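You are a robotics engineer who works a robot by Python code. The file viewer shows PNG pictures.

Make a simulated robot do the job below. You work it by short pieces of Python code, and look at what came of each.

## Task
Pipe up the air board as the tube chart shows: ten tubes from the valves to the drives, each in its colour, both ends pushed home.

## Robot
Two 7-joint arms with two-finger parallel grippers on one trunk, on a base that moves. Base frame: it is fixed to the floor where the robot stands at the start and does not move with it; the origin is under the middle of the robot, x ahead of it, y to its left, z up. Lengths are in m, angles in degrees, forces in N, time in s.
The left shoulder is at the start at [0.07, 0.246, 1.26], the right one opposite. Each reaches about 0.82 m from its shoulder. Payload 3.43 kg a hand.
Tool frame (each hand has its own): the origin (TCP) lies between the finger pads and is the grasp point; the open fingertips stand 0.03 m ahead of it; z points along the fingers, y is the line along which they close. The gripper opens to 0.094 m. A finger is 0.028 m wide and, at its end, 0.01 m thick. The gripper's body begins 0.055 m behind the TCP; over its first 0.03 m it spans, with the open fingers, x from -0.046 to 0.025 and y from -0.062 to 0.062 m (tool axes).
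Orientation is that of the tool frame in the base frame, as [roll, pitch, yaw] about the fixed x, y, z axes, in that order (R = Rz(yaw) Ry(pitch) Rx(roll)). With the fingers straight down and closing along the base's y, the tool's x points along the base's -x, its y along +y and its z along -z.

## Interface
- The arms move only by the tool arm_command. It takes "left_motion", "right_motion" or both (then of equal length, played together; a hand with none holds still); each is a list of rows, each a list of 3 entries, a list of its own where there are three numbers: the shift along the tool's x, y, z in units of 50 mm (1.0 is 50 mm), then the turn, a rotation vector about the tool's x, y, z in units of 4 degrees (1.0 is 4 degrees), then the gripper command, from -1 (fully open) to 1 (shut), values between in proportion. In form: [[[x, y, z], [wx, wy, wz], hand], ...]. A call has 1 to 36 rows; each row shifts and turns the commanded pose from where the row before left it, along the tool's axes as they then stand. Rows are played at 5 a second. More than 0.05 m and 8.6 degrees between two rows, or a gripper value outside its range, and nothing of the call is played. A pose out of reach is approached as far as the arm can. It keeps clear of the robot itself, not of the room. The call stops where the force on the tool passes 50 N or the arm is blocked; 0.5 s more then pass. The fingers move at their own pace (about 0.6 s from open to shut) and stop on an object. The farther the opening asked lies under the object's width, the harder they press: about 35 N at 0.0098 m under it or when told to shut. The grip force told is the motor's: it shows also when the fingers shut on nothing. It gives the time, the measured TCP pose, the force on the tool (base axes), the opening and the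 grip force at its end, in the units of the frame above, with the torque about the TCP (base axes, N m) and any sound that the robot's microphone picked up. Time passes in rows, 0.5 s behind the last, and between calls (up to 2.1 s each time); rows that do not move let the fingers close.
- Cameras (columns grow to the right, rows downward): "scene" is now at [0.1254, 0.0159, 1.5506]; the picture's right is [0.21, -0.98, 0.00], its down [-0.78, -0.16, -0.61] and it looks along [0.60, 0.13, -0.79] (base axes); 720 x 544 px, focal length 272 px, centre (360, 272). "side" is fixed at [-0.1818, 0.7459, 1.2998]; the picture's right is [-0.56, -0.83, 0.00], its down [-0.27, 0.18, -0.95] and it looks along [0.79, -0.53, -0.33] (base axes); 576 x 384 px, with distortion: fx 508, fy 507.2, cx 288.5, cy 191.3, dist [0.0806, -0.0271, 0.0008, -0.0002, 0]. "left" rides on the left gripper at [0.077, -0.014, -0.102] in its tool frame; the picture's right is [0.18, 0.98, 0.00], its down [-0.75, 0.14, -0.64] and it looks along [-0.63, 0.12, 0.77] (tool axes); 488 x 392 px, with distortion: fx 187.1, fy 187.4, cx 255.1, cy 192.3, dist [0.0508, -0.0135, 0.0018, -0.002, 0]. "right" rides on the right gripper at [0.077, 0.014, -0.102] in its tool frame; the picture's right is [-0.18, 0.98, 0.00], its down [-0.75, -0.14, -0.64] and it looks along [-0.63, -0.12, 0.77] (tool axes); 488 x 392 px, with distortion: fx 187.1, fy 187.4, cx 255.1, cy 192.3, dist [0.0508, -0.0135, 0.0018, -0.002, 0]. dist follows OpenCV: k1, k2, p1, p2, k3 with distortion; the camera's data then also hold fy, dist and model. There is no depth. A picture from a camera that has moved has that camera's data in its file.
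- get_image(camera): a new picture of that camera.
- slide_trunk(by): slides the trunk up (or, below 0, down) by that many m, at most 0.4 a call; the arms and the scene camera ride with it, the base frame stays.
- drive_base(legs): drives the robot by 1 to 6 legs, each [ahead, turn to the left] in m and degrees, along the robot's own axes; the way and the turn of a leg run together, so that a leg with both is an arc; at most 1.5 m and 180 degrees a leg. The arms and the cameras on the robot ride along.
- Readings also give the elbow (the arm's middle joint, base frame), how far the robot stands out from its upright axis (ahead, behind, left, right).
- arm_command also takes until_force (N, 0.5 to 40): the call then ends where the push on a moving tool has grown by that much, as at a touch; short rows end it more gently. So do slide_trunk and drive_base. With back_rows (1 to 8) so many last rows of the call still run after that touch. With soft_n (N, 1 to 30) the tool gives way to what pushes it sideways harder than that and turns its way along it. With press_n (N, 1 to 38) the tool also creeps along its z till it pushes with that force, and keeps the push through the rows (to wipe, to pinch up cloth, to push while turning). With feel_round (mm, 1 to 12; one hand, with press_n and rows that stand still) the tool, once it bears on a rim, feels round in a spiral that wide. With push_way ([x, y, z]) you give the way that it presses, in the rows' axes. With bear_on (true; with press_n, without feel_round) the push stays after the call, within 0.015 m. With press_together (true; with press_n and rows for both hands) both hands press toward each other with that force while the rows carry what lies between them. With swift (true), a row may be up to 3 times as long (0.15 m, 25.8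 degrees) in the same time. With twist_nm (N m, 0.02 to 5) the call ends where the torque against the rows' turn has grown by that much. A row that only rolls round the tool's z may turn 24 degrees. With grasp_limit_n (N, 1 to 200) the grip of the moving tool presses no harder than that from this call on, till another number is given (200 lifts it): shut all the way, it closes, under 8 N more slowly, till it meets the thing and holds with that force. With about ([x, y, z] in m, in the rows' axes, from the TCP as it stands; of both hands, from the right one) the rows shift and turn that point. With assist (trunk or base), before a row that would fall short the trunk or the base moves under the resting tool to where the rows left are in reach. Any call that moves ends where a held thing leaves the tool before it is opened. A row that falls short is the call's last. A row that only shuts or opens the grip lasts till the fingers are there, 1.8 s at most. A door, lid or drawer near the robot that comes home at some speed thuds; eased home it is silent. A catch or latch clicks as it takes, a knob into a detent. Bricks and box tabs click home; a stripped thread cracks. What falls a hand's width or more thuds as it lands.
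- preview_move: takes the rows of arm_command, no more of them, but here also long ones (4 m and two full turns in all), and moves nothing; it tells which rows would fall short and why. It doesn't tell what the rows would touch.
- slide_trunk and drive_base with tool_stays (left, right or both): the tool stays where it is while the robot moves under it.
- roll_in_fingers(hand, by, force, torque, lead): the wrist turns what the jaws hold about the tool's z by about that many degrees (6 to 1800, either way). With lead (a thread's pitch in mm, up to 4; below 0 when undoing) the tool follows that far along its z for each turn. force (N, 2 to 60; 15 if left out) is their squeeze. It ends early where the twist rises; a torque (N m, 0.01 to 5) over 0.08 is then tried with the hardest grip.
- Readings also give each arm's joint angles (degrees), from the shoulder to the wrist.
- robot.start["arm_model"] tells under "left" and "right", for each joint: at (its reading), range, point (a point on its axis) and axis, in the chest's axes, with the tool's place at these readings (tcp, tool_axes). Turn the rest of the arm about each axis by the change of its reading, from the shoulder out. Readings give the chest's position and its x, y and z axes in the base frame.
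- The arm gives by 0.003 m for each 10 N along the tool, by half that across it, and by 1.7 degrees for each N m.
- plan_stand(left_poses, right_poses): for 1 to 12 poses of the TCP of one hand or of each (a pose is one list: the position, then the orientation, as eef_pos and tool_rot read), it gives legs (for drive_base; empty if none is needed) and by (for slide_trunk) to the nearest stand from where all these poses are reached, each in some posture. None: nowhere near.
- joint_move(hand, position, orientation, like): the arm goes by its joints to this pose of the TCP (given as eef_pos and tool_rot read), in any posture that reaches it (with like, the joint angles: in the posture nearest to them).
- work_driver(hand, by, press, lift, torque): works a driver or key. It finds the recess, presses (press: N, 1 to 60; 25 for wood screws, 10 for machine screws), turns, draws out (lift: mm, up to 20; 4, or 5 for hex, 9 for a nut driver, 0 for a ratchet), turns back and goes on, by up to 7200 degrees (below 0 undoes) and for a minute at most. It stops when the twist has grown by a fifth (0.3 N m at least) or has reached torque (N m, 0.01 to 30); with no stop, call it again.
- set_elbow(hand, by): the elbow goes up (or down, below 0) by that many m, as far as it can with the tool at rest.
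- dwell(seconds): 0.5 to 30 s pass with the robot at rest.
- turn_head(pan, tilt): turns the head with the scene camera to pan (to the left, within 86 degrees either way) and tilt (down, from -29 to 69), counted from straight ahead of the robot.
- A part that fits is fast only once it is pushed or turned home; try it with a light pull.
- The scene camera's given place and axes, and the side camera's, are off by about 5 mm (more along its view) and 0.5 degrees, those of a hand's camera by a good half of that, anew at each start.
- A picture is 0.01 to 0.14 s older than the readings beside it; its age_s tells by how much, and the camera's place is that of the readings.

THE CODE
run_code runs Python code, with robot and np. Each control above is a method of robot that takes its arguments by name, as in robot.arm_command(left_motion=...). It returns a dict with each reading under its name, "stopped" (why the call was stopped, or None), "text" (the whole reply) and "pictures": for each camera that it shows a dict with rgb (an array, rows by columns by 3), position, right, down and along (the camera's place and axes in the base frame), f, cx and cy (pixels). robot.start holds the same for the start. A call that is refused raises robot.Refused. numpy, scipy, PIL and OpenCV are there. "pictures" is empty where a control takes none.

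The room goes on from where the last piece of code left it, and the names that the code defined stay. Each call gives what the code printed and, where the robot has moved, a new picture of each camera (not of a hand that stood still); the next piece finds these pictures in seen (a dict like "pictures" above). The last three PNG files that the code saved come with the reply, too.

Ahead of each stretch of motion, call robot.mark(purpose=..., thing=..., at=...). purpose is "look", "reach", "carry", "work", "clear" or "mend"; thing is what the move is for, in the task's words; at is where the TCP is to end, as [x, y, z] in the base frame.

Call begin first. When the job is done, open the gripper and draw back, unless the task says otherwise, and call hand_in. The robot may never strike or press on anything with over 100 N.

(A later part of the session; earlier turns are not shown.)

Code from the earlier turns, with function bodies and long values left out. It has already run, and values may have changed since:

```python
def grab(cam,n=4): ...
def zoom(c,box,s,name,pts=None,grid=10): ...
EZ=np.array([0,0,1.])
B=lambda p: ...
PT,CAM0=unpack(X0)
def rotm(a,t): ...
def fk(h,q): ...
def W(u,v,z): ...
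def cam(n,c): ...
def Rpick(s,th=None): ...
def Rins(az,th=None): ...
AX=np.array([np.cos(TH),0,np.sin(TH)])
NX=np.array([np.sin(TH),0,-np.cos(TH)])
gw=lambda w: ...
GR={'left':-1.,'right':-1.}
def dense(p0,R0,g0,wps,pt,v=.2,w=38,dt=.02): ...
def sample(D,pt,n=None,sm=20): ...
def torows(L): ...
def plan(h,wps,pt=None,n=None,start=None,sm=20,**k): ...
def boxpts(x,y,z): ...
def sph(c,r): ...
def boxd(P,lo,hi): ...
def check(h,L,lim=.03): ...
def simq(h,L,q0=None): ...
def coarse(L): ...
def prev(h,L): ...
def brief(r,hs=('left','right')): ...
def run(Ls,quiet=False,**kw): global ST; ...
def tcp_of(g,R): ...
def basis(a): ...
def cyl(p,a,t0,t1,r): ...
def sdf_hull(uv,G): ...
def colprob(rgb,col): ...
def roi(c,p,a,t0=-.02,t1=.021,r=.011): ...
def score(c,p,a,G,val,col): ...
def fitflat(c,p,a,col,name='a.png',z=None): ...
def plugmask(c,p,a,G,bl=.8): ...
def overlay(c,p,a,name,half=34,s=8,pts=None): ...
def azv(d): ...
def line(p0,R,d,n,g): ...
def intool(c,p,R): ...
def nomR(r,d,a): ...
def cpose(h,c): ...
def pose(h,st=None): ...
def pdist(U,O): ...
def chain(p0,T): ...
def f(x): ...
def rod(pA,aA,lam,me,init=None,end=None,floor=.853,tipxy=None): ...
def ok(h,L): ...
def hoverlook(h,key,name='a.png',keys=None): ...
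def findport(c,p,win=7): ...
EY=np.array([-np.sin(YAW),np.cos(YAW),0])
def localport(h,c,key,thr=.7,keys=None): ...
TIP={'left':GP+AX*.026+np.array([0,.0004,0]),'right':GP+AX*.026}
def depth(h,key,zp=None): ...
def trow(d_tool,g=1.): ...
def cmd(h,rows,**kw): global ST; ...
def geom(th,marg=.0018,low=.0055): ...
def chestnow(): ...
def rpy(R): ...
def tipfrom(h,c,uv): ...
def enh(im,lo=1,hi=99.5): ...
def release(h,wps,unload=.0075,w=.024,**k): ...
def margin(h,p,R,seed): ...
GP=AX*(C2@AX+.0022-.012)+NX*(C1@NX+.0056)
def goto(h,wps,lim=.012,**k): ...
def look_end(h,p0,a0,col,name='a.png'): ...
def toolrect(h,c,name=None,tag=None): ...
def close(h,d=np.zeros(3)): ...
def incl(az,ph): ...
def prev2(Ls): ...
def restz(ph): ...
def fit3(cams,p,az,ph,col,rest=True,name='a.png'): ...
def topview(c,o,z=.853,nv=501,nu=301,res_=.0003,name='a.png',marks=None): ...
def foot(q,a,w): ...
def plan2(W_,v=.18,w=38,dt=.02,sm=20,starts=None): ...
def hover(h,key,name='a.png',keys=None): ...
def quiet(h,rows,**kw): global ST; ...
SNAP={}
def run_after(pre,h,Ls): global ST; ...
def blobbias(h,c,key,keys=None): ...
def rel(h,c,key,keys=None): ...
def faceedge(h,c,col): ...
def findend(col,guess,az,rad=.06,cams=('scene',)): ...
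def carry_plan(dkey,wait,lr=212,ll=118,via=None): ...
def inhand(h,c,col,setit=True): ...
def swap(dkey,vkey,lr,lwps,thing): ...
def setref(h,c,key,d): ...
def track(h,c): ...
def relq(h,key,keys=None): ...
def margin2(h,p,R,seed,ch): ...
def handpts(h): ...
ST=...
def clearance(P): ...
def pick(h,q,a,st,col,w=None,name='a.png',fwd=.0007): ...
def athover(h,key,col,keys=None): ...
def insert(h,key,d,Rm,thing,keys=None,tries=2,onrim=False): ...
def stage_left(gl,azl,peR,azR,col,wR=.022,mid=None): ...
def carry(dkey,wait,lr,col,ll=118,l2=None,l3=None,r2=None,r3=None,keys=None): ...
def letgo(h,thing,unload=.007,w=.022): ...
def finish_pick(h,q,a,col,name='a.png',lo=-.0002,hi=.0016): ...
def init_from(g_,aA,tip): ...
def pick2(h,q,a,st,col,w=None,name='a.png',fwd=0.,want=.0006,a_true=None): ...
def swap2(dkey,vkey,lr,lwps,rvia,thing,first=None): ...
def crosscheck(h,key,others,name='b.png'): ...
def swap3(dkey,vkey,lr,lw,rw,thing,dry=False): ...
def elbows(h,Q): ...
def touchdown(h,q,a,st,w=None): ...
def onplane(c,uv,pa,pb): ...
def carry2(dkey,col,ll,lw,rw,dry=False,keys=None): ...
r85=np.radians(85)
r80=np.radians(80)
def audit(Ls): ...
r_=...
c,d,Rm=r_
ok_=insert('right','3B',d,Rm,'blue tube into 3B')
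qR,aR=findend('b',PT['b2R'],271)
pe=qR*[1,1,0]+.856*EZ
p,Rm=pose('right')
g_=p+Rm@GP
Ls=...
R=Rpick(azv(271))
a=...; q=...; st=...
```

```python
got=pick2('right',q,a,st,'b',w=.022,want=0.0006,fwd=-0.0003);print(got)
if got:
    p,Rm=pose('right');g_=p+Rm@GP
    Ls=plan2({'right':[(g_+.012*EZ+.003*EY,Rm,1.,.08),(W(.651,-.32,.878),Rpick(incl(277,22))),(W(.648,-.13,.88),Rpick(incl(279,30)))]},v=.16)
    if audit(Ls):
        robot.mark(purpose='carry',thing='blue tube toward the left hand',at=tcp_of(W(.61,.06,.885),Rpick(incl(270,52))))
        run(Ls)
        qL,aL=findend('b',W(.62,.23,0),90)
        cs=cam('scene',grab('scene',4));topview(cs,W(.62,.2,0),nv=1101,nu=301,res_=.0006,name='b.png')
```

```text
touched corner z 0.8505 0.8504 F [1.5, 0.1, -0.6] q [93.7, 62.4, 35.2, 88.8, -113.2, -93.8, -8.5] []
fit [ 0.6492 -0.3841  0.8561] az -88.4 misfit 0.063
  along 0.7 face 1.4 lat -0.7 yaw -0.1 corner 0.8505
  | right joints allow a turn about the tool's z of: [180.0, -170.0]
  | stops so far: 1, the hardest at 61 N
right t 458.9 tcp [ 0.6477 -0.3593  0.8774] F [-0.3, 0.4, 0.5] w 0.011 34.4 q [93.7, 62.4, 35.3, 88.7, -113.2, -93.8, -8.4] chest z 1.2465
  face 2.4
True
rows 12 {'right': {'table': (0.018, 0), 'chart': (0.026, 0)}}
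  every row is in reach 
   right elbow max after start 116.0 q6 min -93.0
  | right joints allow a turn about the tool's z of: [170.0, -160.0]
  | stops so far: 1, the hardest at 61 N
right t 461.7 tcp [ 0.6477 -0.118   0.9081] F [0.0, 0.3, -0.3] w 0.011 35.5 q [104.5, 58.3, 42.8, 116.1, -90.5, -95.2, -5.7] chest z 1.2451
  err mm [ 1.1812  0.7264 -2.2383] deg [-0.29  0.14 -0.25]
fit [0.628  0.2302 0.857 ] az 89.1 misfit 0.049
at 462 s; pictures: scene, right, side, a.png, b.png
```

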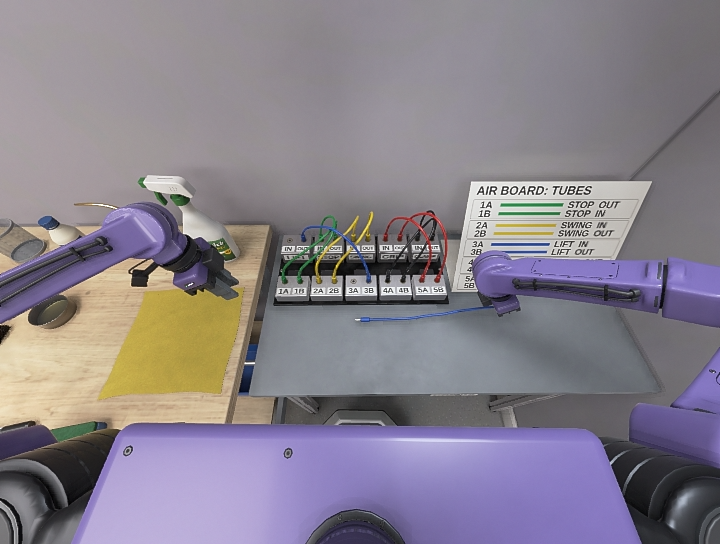

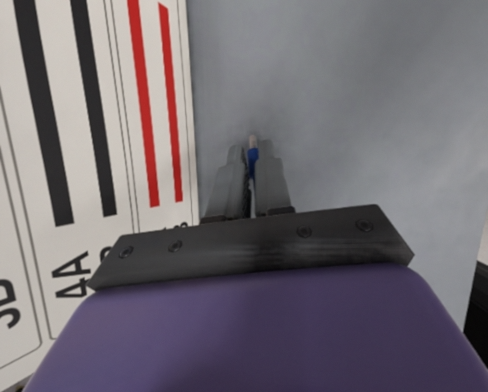

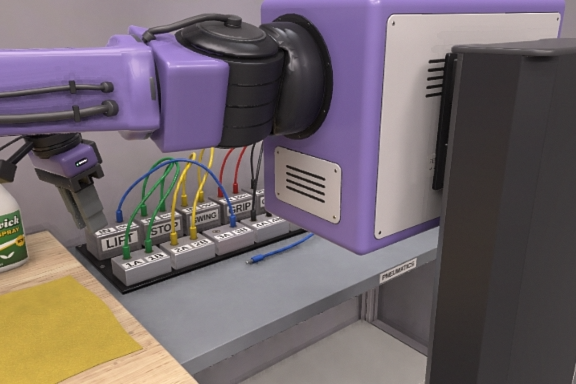

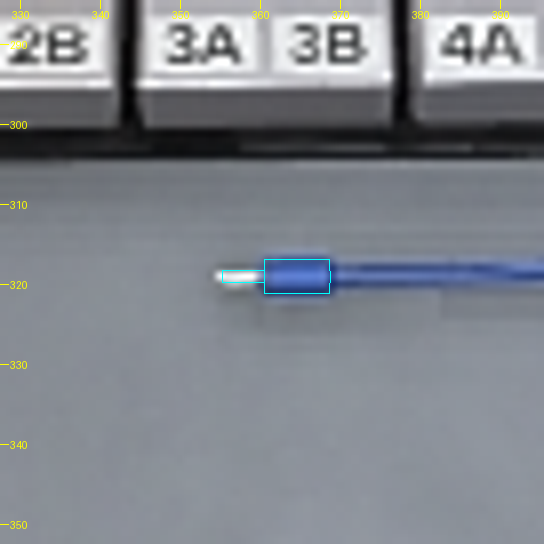

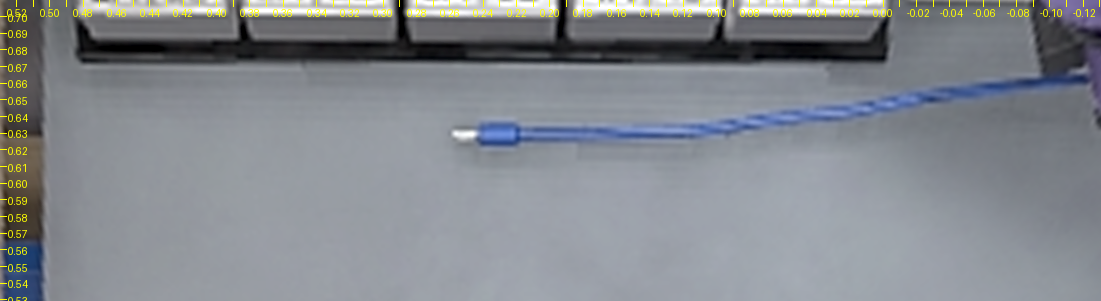

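```python
pe=W(.613,.413,.856);az=90
Ls=plan2({'right':[(W(.646,-.01,.882),Rpick(incl(279,37))),(W(.636,.065,.886),Rpick(incl(277,52))),None,None],
 'left':[(W(.625,.49,.99),Rins(96,np.radians(95))),(pe+W(.0,.025,.095),Rpick(azv(az),np.radians(26))),(pe+W(.0,.003,.048),Rpick(azv(az),np.radians(50))),(pe+.022*EZ,Rpick(azv(az)),None,.08)]},v=.16)
if audit(Ls):
    robot.mark(purpose='reach',thing='second blue tube, left end',at=tcp_of(pe,Rpick(azv(az))))
    run(Ls)
    q,a,st=look_end('left',pe,azv(az),'b')
```

```text
rows 14 {'right': {}, 'left': {'valves': (0.027, 14)}}
 hand gap 0.053 14 span [0.66 0.58 0.46 0.37 0.35]
  every row is in reach 
   right elbow max after start 117.0 q6 min -94.0
   left elbow max after start 129.0 q6 min -120.0
  | left joints allow a turn about the tool's z of: [240.0, -90.0]
  | right joints allow a turn about the tool's z of: [240.0, -170.0]
  | stops so far: 1, the hardest at 61 N
right t 464.9 tcp [0.635  0.0611 0.9214] F [0.0, 0.3, -0.7] w 0.011 34.8 q [96.0, 44.1, 57.3, 116.3, -79.1, -82.4, -0.1] chest z 1.2595
left t 464.9 tcp [0.6159 0.3921 0.8981] F [-0.1, -0.1, 0.2] w 0.0219 0.1 q [91.7, -5.2, 40.2, 87.8, -39.7, -125.2, 44.6] chest z 1.2595
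  err mm [ 0.2064 -1.0254  2.3192] deg [0.35 0.19 0.3 ]
  err mm [ 1.9941  2.2075 -1.8891] deg [0.34 0.08 0.22]
fit [0.6127 0.4136 0.856 ] az 91.8 misfit 0.098
  along -1.8 lat -2.2 n -20.2 yaw -1.6
at 465 s; pictures: scene, right, left, side, a.png
```

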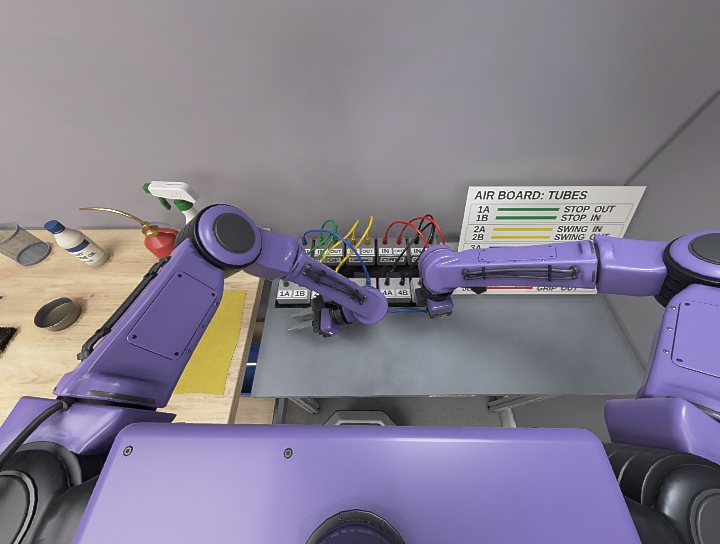

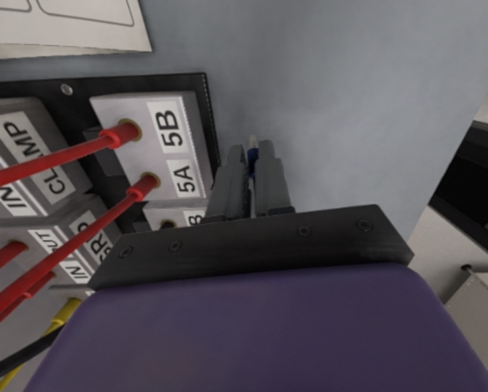

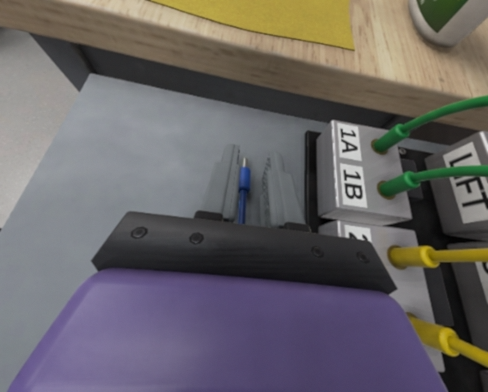

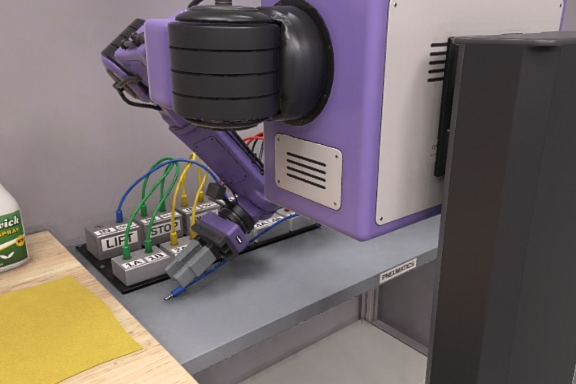

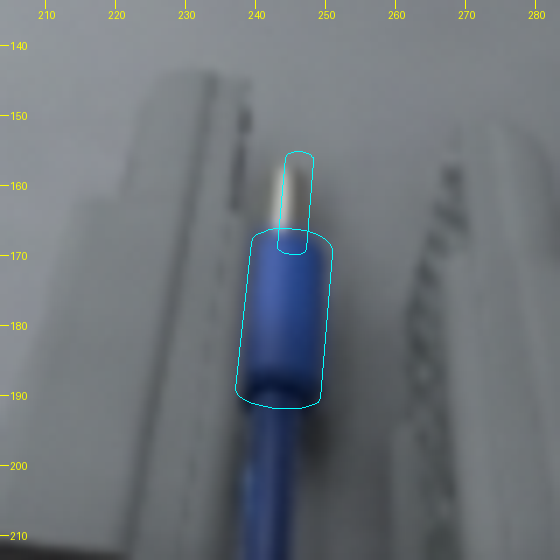

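```python
got=pick2('left',q,azv(92.5),st,'b',w=.022,want=0.0004,fwd=0.0012);print(got)
p,Rm=pose('left');cs=cam('side',grab('side',5));t=p+Rm@TIP['left'];overlay(cs,t-Rm@AX*.026,Rm@AX,'b.png',half=22,s=16)
lw=[(W(.605,.41,.975),Rins(97,r85)),(W(.68,.44,1.085),Rins(120)),(W(.785,.46,1.10),Rins(146)),(W(.848,.465,1.06),Rins(152)),(W(.853,.46,.995),Rins(151))]
rw=[(W(.61,.115,.955),Rins(260,r80)),(W(.64,.19,1.015),Rins(238,np.radians(64))),(W(.66,.265,1.055),Rins(220)),(W(.665,.285,1.055),Rins(211)),(W(.67,.288,1.04),Rins(208))]
carry2('LIFT IN','blue',150,lw,rw,dry=True)
```

```text
touched corner z 0.8507 0.8501 F [-0.3, 0.9, 0.0] q [88.5, -6.0, 39.3, 84.0, -40.6, -123.4, 43.8] []
fit [0.6126 0.4129 0.8563] az 93.2 misfit 0.111
  along -0.0 face 0.4 lat -0.5 yaw -1.2 corner 0.8507
  | left joints allow a turn about the tool's z of: [240.0, -140.0]
  | stops so far: 1, the hardest at 61 N
left t 468.3 tcp [0.6123 0.3902 0.8774] F [0.5, 0.5, 0.9] w 0.0111 35.7 q [88.5, -6.1, 39.3, 83.9, -40.6, -123.4, 43.8] chest z 1.2593
  face 0.5
True
rows 28 {'left': {'table': (0.018, 0), 'valves': (0.019, 0)}, 'right': {}}
 hand gap 0.044 3 span [0.35 0.33 0.32 0.31 0.29 0.27 0.24 0.25 0.26 0.26]
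  every row is in reach 
   left elbow max after start 132.0 q6 min -122.0
   right elbow max after start 131.0 q6 min -82.0
at 468 s; pictures: scene, left, side, a.png, b.png
```

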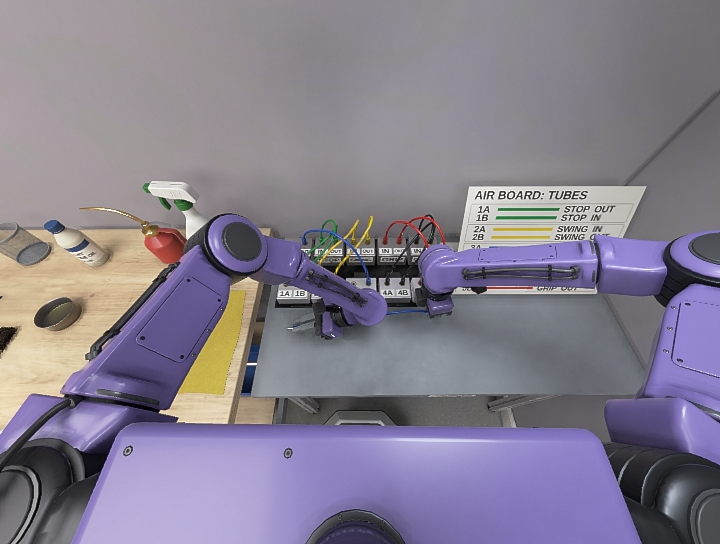

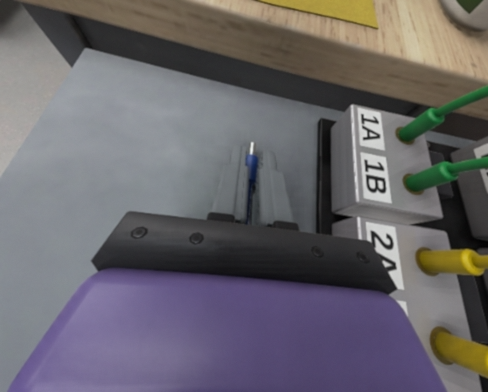

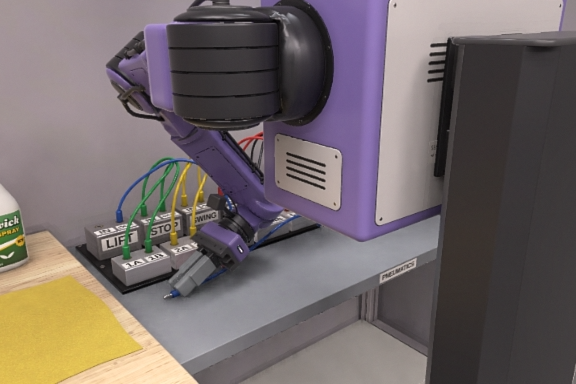

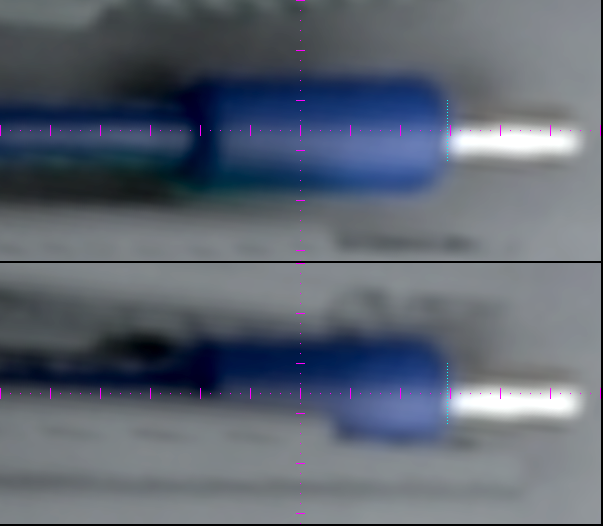

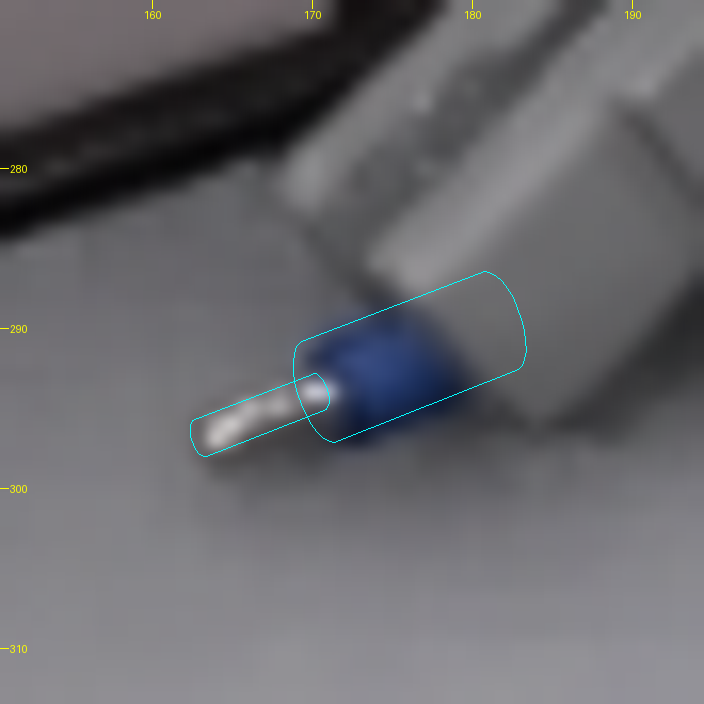

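```python
def forearm(h,L):
    c=np.array(ST['chest position']);Rc=np.array(ST['chest axes']).T;m=9
    for q_ in simq(h,L):
        P=fk(h,q_[:7])[2];a_,b_=c+Rc@P[3],c+Rc@P[5];S_=np.array([a_+(b_-a_)*t for t in np.linspace(0,1,15)]);m=min(m,clearance(S_)['bottle'])
    return m
pd_,b_,gl,Rl,gr,Rr=carry_plan('LIFT IN',None)
L_=plan2({'left':[(gl+.025*EZ,Rl)]+lw+[(pd_+EZ*.012,Rins(150))]})['left'];m=forearm('left',L_);print('forearm axis to bottle',m)
if m>.08:
    r_=carry2('LIFT IN','blue',150,lw,rw)
    if r_ is not None: crosscheck('left','LIFT IN',(('right',16,16),('scene',12,21),('side',14,18)))
```

```text
forearm axis to bottle 0.08765284200293584
rows 28 {'left': {'table': (0.018, 0), 'valves': (0.019, 0)}, 'right': {}}
 hand gap 0.044 3 span [0.35 0.33 0.32 0.31 0.29 0.27 0.24 0.25 0.26 0.26]
  every row is in reach 
   left elbow max after start 132.0 q6 min -122.0
   right elbow max after start 131.0 q6 min -82.0
  | left joints allow a turn about the tool's z of: [200.0, -140.0]
  | right joints allow a turn about the tool's z of: [70.0, -270.0]
  | stops so far: 1, the hardest at 61 N
left t 474.3 tcp [0.8373 0.4645 0.972 ] F [-0.9, -0.3, 0.0] w 0.0111 34.7 q [92.5, 52.7, 68.1, 95.3, -88.8, -47.8, 33.0] chest z 1.2535
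right t 474.3 tcp [0.6512 0.28   1.0638] F [0.2, 1.1, -0.3] w 0.011 34.9 q [107.7, 22.2, 71.2, 121.4, -92.4, -73.4, 99.0] chest z 1.2535
  err mm [-1.4891  3.0422  2.4699] deg [-0.01 -0.26  0.62]
  err mm [-0.2898  0.8929 -1.3173] deg [-0.04  0.   -0.11]
  in hand: face 0.0 lat -0.8
  blob bias mm [-0.0303  0.0377 -0.0571]
  ports used ['LIFT IN'] shift [ 0.4793 -0.1515  0.1857] res 0.1
  port minus tip (u,v,z) mm [  1.46  -3.17 -13.93]  lateral -2.07  toward camera -2.82
at 474 s; pictures: scene, right, left, side, a.png, b.png
```

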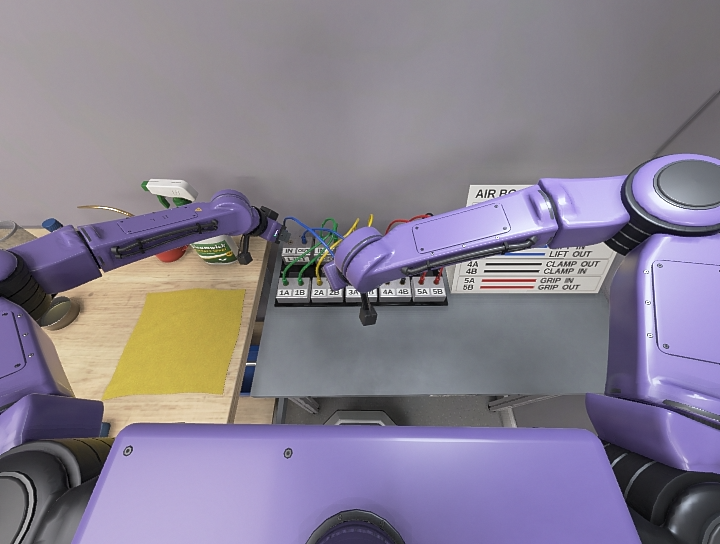

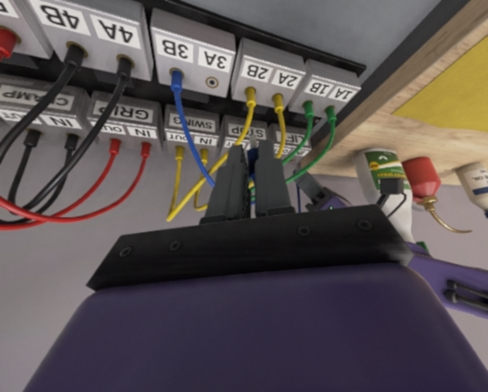

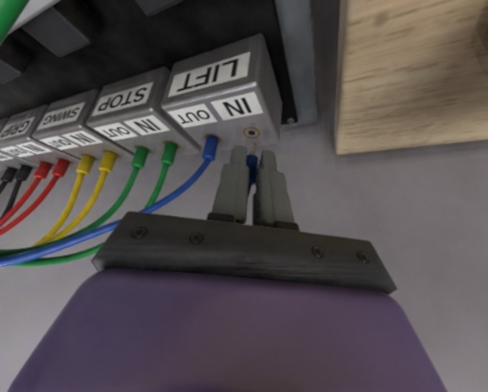

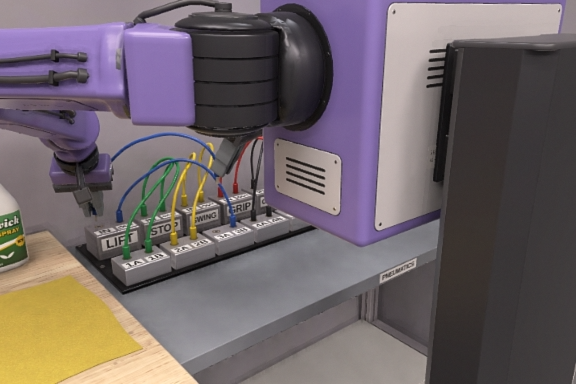

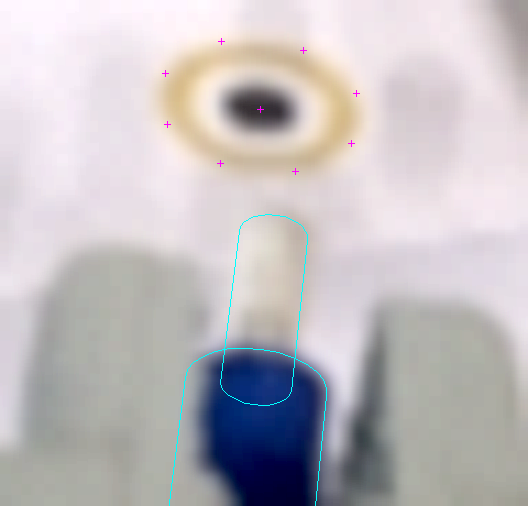

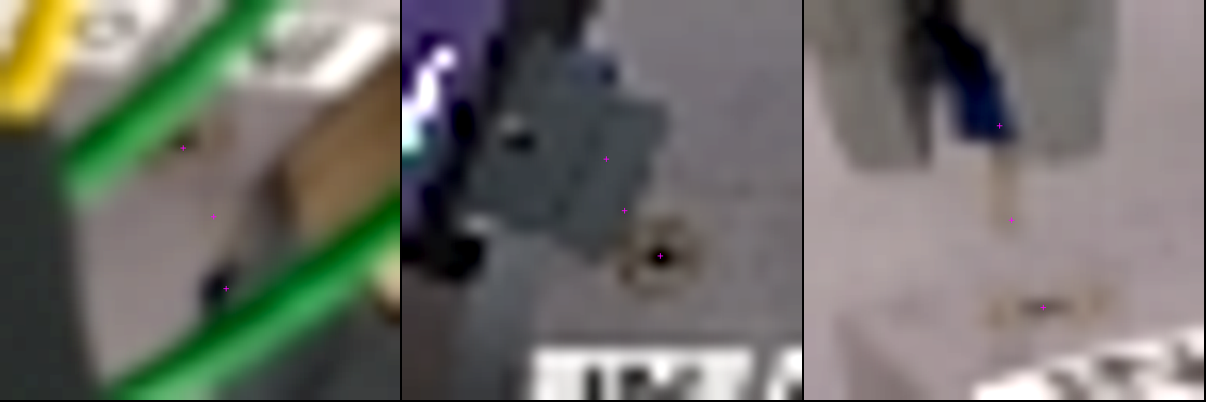

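```python
c,d,Rm=r_
s=(NX-AX*.6)*.0008;TIP['left']=TIP['left']+s;d=d-Rm@s
ok_=insert('left','LIFT IN',d,Rm,'blue tube into LIFT IN');print(ok_)
_=hover('left','LIFT IN')
```

```text
left done F [-0.3, -0.6, 0.7] []
ports used []   lateral -0.33  toward camera 0.06 z -2.28
  tracked: lateral 0.08 toward camera 0.35 z -1.89 n 4364 misfit 0.13
   left done F [-3.5, 2.0, 4.9] []
ports used []   lateral 0.63  toward camera 0.28 z 7.26
  tracked: lateral 0.18 toward camera -0.3 z 6.9 n 3455 misfit 0.15
   left done F [-5.2, 4.5, 18.1] ['heard: snap']
ports used []   lateral 1.5  toward camera 1.18 z 12.85
  tracked: lateral 0.42 toward camera 0.82 z 13.95 n 2970 misfit 0.18
True
  ports used [] shift [0. 0. 0.] res None
  port minus tip (u,v,z) mm [-0.33  1.84 12.85]  lateral 1.5  toward camera 1.18
at 479 s; pictures: scene, left, side, a.png
```

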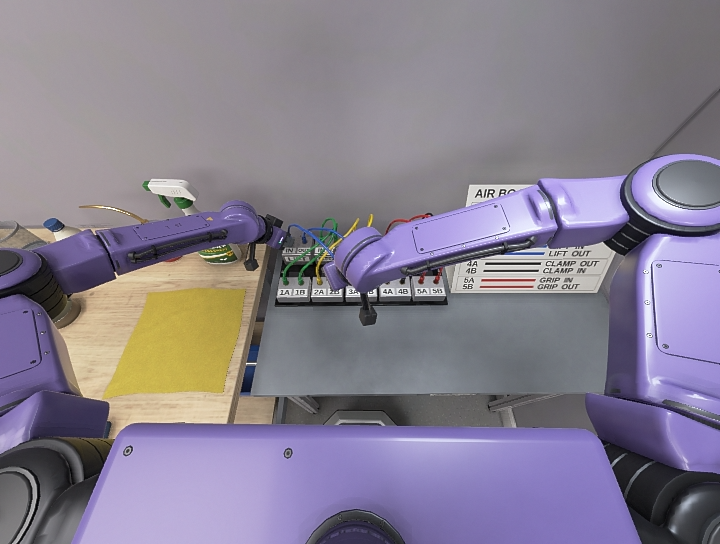

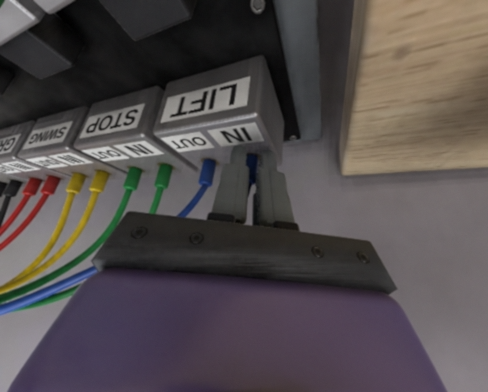

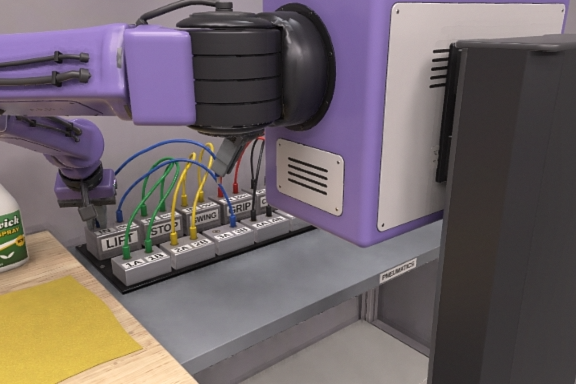

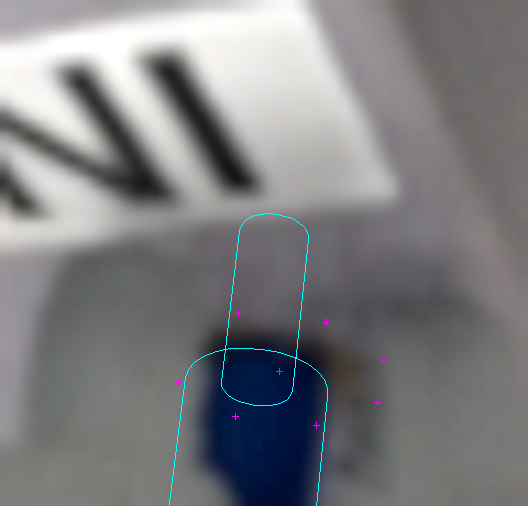

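```python
if swap3('LIFT IN','3A',202,[(W(.82,.48,1.01),Rins(154)),(W(.735,.515,1.05),Rins(150)),(W(.66,.55,1.05),Rins(140)),(W(.645,.555,1.05),Rins(138))],[None,(W(.695,.262,1.005),Rins(204))],'blue tube'):
    if 'out of reach' not in ST['text']:
        r_=athover('right','3A','b');crosscheck('right','3A',(('left',16,16),('side',14,18)))
```

```text
rows 14 {'left': {}, 'right': {}}
 hand gap 0.169 1 span [0.27 0.26 0.24 0.29 0.33]
  every row is in reach 
   left elbow max after start 136.0 q6 min -74.0
   right elbow max after start 121.0 q6 min -73.0
  | left joints allow a turn about the tool's z of: [180.0, -160.0]
  | right joints allow a turn about the tool's z of: [80.0, -270.0]
  | stops so far: 1, the hardest at 61 N
left t 483.0 tcp [0.6335 0.5735 1.0729] F [-0.3, 0.2, -0.4] w 0.022 0.1 q [110.1, 105.6, 69.0, 134.6, -67.1, -75.6, 8.7] chest z 1.2555
right t 483.0 tcp [0.7086 0.2542 0.9453] F [0.3, -0.2, -0.9] w 0.011 35.6 q [94.0, 20.5, 62.3, 107.8, -111.0, -64.0, 99.2] chest z 1.2555
  in hand: face 1.8 lat -0.1
  blob bias mm [-0.0405  0.0018 -0.0485]
  ports used ['3A'] shift [-0.1323 -0.7424 -0.1198] res 0.1
  port minus tip (u,v,z) mm [-1.47  0.39 -6.23]  lateral 0.9  toward camera 1.21
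at 483 s; pictures: scene, right, left, side, a.png, b.png
```

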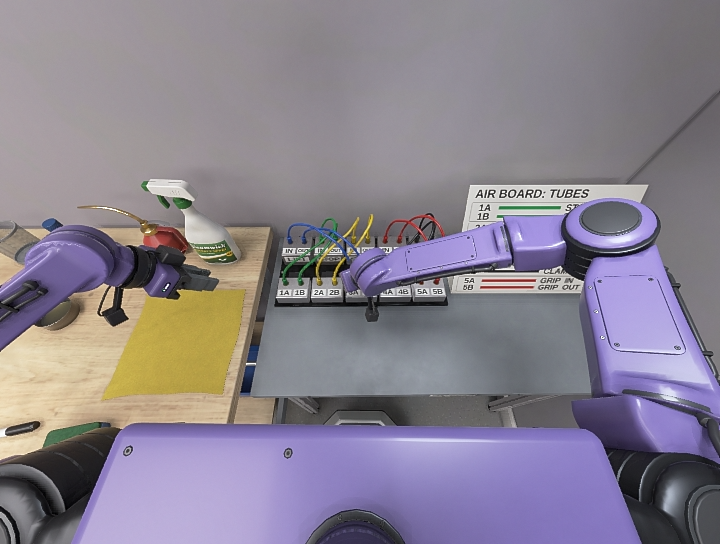

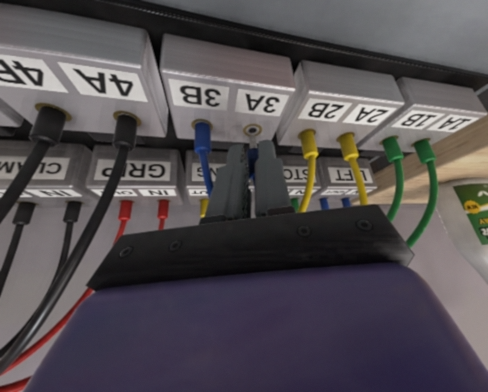

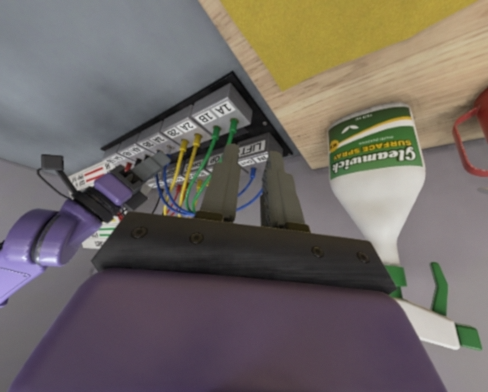

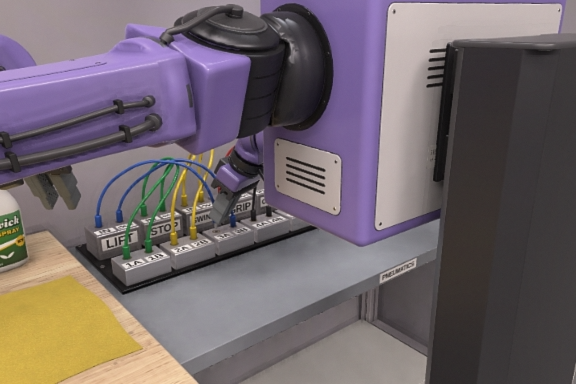

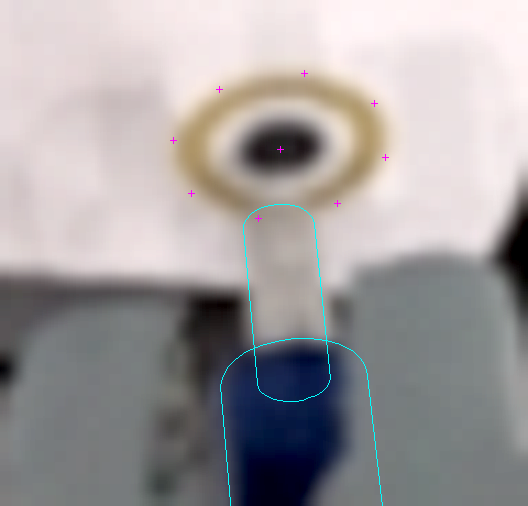

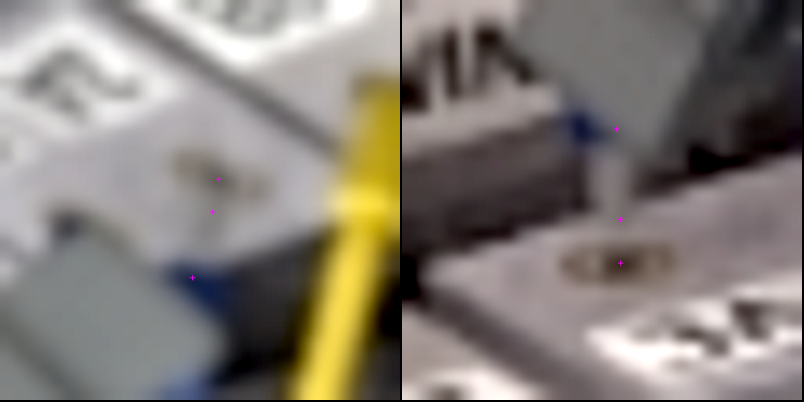

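```python
c,d,Rm=r_
s=(NX-AX*.6)*-.0004;TIP['right']=TIP['right']+s;d=d-Rm@s
ok_=insert('right','3A',d,Rm,'blue tube into 3A');print(ok_)
_=hover('right','3A')
```

```text
right done F [0.2, 0.7, -0.4] []
ports used []   lateral 0.1  toward camera 1.15 z -5.04
  tracked: lateral 0.69 toward camera 0.0 z -4.78 n 7285 misfit 0.14
   right done F [0.9, 1.8, 4.1] []
ports used []   lateral 0.6  toward camera 1.94 z 8.58
  tracked: lateral 0.16 toward camera 0.87 z 8.06 n 6310 misfit 0.15
   right done F [0.0, -0.6, 18.6] ['heard: snap']
ports used []   lateral -0.79  toward camera 2.08 z 14.22
  tracked: lateral -0.07 toward camera 0.85 z 14.55 n 5731 misfit 0.21
True
  ports used [] shift [0. 0. 0.] res None
  port minus tip (u,v,z) mm [-1.63 -1.52 14.22]  lateral -0.79  toward camera 2.08
at 488 s; pictures: scene, right, side, a.png
```

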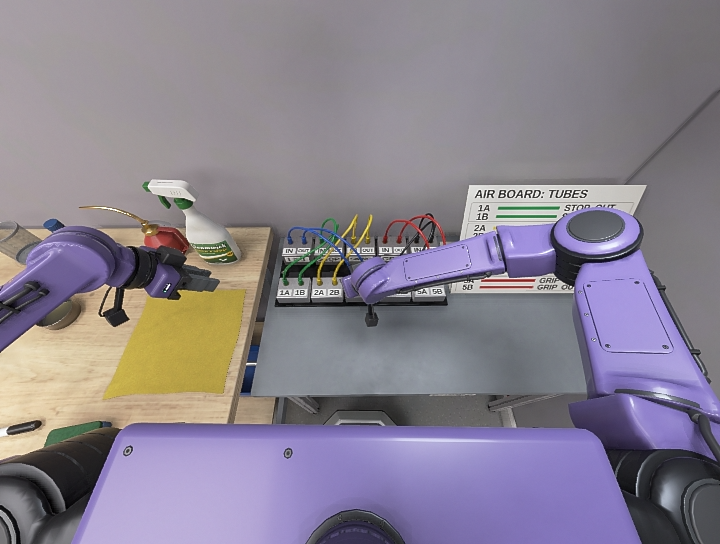

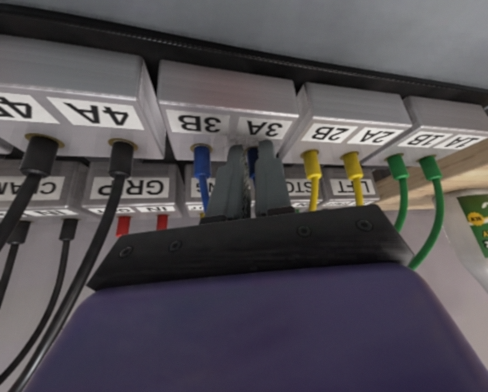

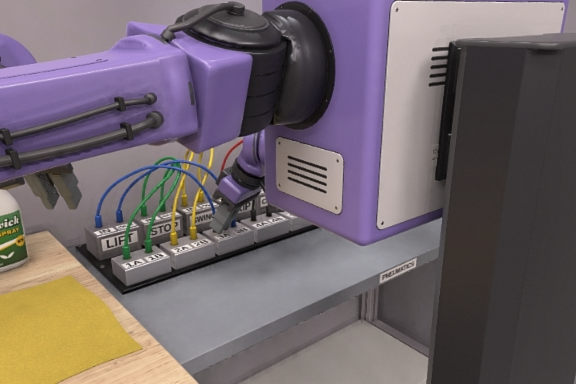

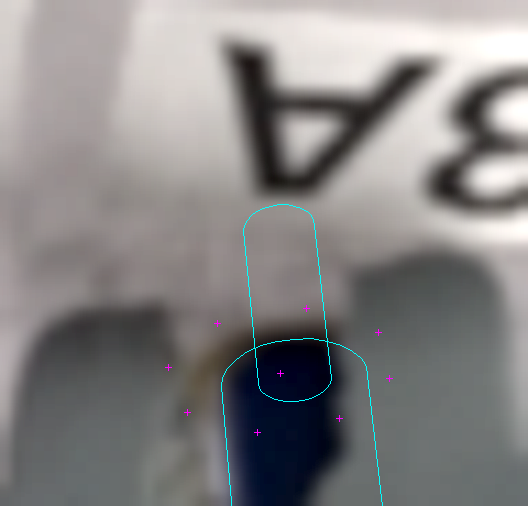

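```python
p,Rm=pose('right');GR['right']=gw(.022);g_=p+Rm@GP;pl,Rl=pose('left');gl=pl+Rl@GP
Ls=plan2({'right':[(g_-Rm[:,2]*.035,Rm,None,.1),(W(.645,.22,.96),Rins(200)),(W(.615,.0,.965),Rins(188,np.radians(66)),-1.)],'left':[None,None,(gl,Rl,-1.)]},v=.2)
GR['right']=1.
if audit(Ls):
    pre,_=letgo('right','blue tube in 3A',unload=.0062)
    robot.mark(purpose='clear',thing='air board',at=Ls['right'][-1][0].round(3).tolist())
    run_after(pre,'right',Ls)
    enh(zoom(grab('scene',8),(265,195,465,315),6,None,grid=0)).save('a.png')
    enh(zoom(grab('side',8),(70,120,290,300),5,None,grid=0)).save('b.png')
    enh(zoom(grab('right',8),(0,0,488,260),2.6,None,grid=0).rotate(180)).save('c.png')
```

```text
rows 12 {'right': {}, 'left': {}}
 hand gap 0.257 2 span [0.34 0.33 0.38 0.49 0.57]
  right hand would fall short: row 11 (row 11: joint 4 at its end (1 is at the shoulder); short by 0.009 m and 1.0 degrees; the last pose is in reach with the trunk moved by -0.2 m; with assist the robot looks for a place from which the rows are in reach) 
   right elbow max after start 144.0 q6 min -77.0
   left elbow max after start 135.0 q6 min -75.0
at 488 s; pictures: scene, side
```

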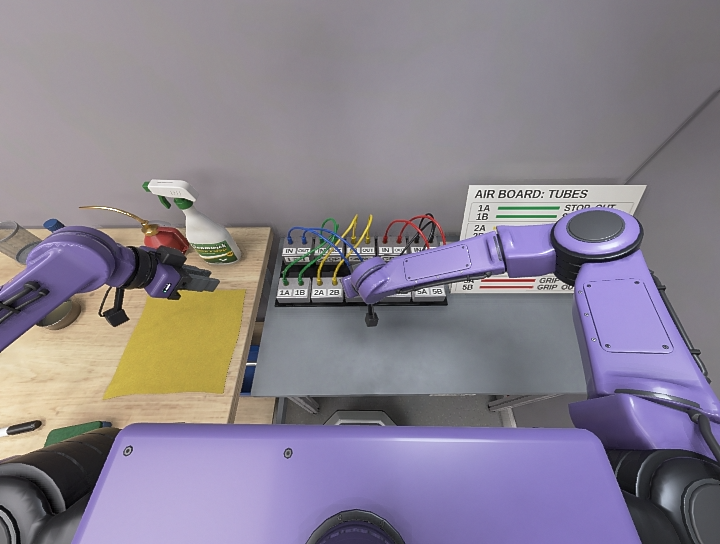

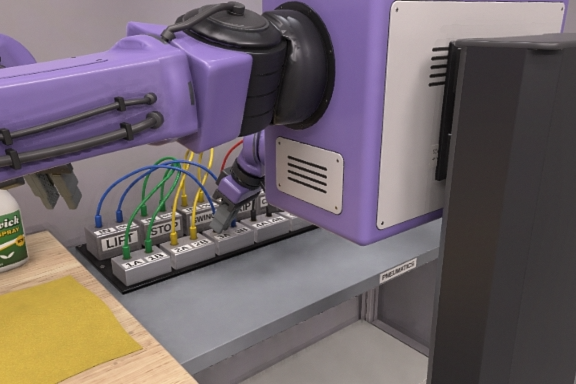

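```python
GR['right']=gw(.022)
Ls=plan2({'right':[(g_-Rm[:,2]*.035,Rm,None,.1),(W(.645,.21,.96),Rins(208,np.radians(65))),(W(.605,-.07,.965),Rins(238,np.radians(76)),-1.)],'left':[None,None,(gl,Rl,-1.)]},v=.2)
GR['right']=1.
if audit(Ls):
    pre,_=letgo('right','blue tube in 3A',unload=.0062)
    robot.mark(purpose='clear',thing='air board',at=Ls['right'][-1][0].round(3).tolist())
    run_after(pre,'right',Ls)
    enh(zoom(grab('scene',8),(265,195,465,315),6,None,grid=0)).save('a.png')
    enh(zoom(grab('side',8),(70,120,290,300),5,None,grid=0)).save('b.png')
    enh(zoom(grab('right',8),(0,0,488,392),2.4,None,grid=0).rotate(180)).save('c.png')
```

```text
rows 14 {'right': {}, 'left': {}}
 hand gap 0.257 2 span [0.34 0.33 0.39 0.49 0.6 ]
  every row is in reach 
   right elbow max after start 137.0 q6 min -80.0
   left elbow max after start 135.0 q6 min -75.0
  | left joints allow a turn about the tool's z of: [180.0, -160.0]
  | right joints allow a turn about the tool's z of: [170.0, -170.0]
  | stops so far: 1, the hardest at 61 N
right t 492.1 tcp [ 0.5968 -0.0816  0.9962] F [0.0, 0.4, -0.3] w 0.0916 0.0 q [119.8, 95.7, 47.2, 130.4, -70.6, -83.1, 0.1] chest z 1.2559
left t 492.1 tcp [0.6331 0.573  1.0725] F [0.2, -0.4, -0.4] w 0.0915 0.0 q [107.6, 105.2, 70.9, 134.6, -67.2, -74.7, 8.4] chest z 1.2559
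at 492 s; pictures: scene, right, left, side, a.png, b.png, c.png
```

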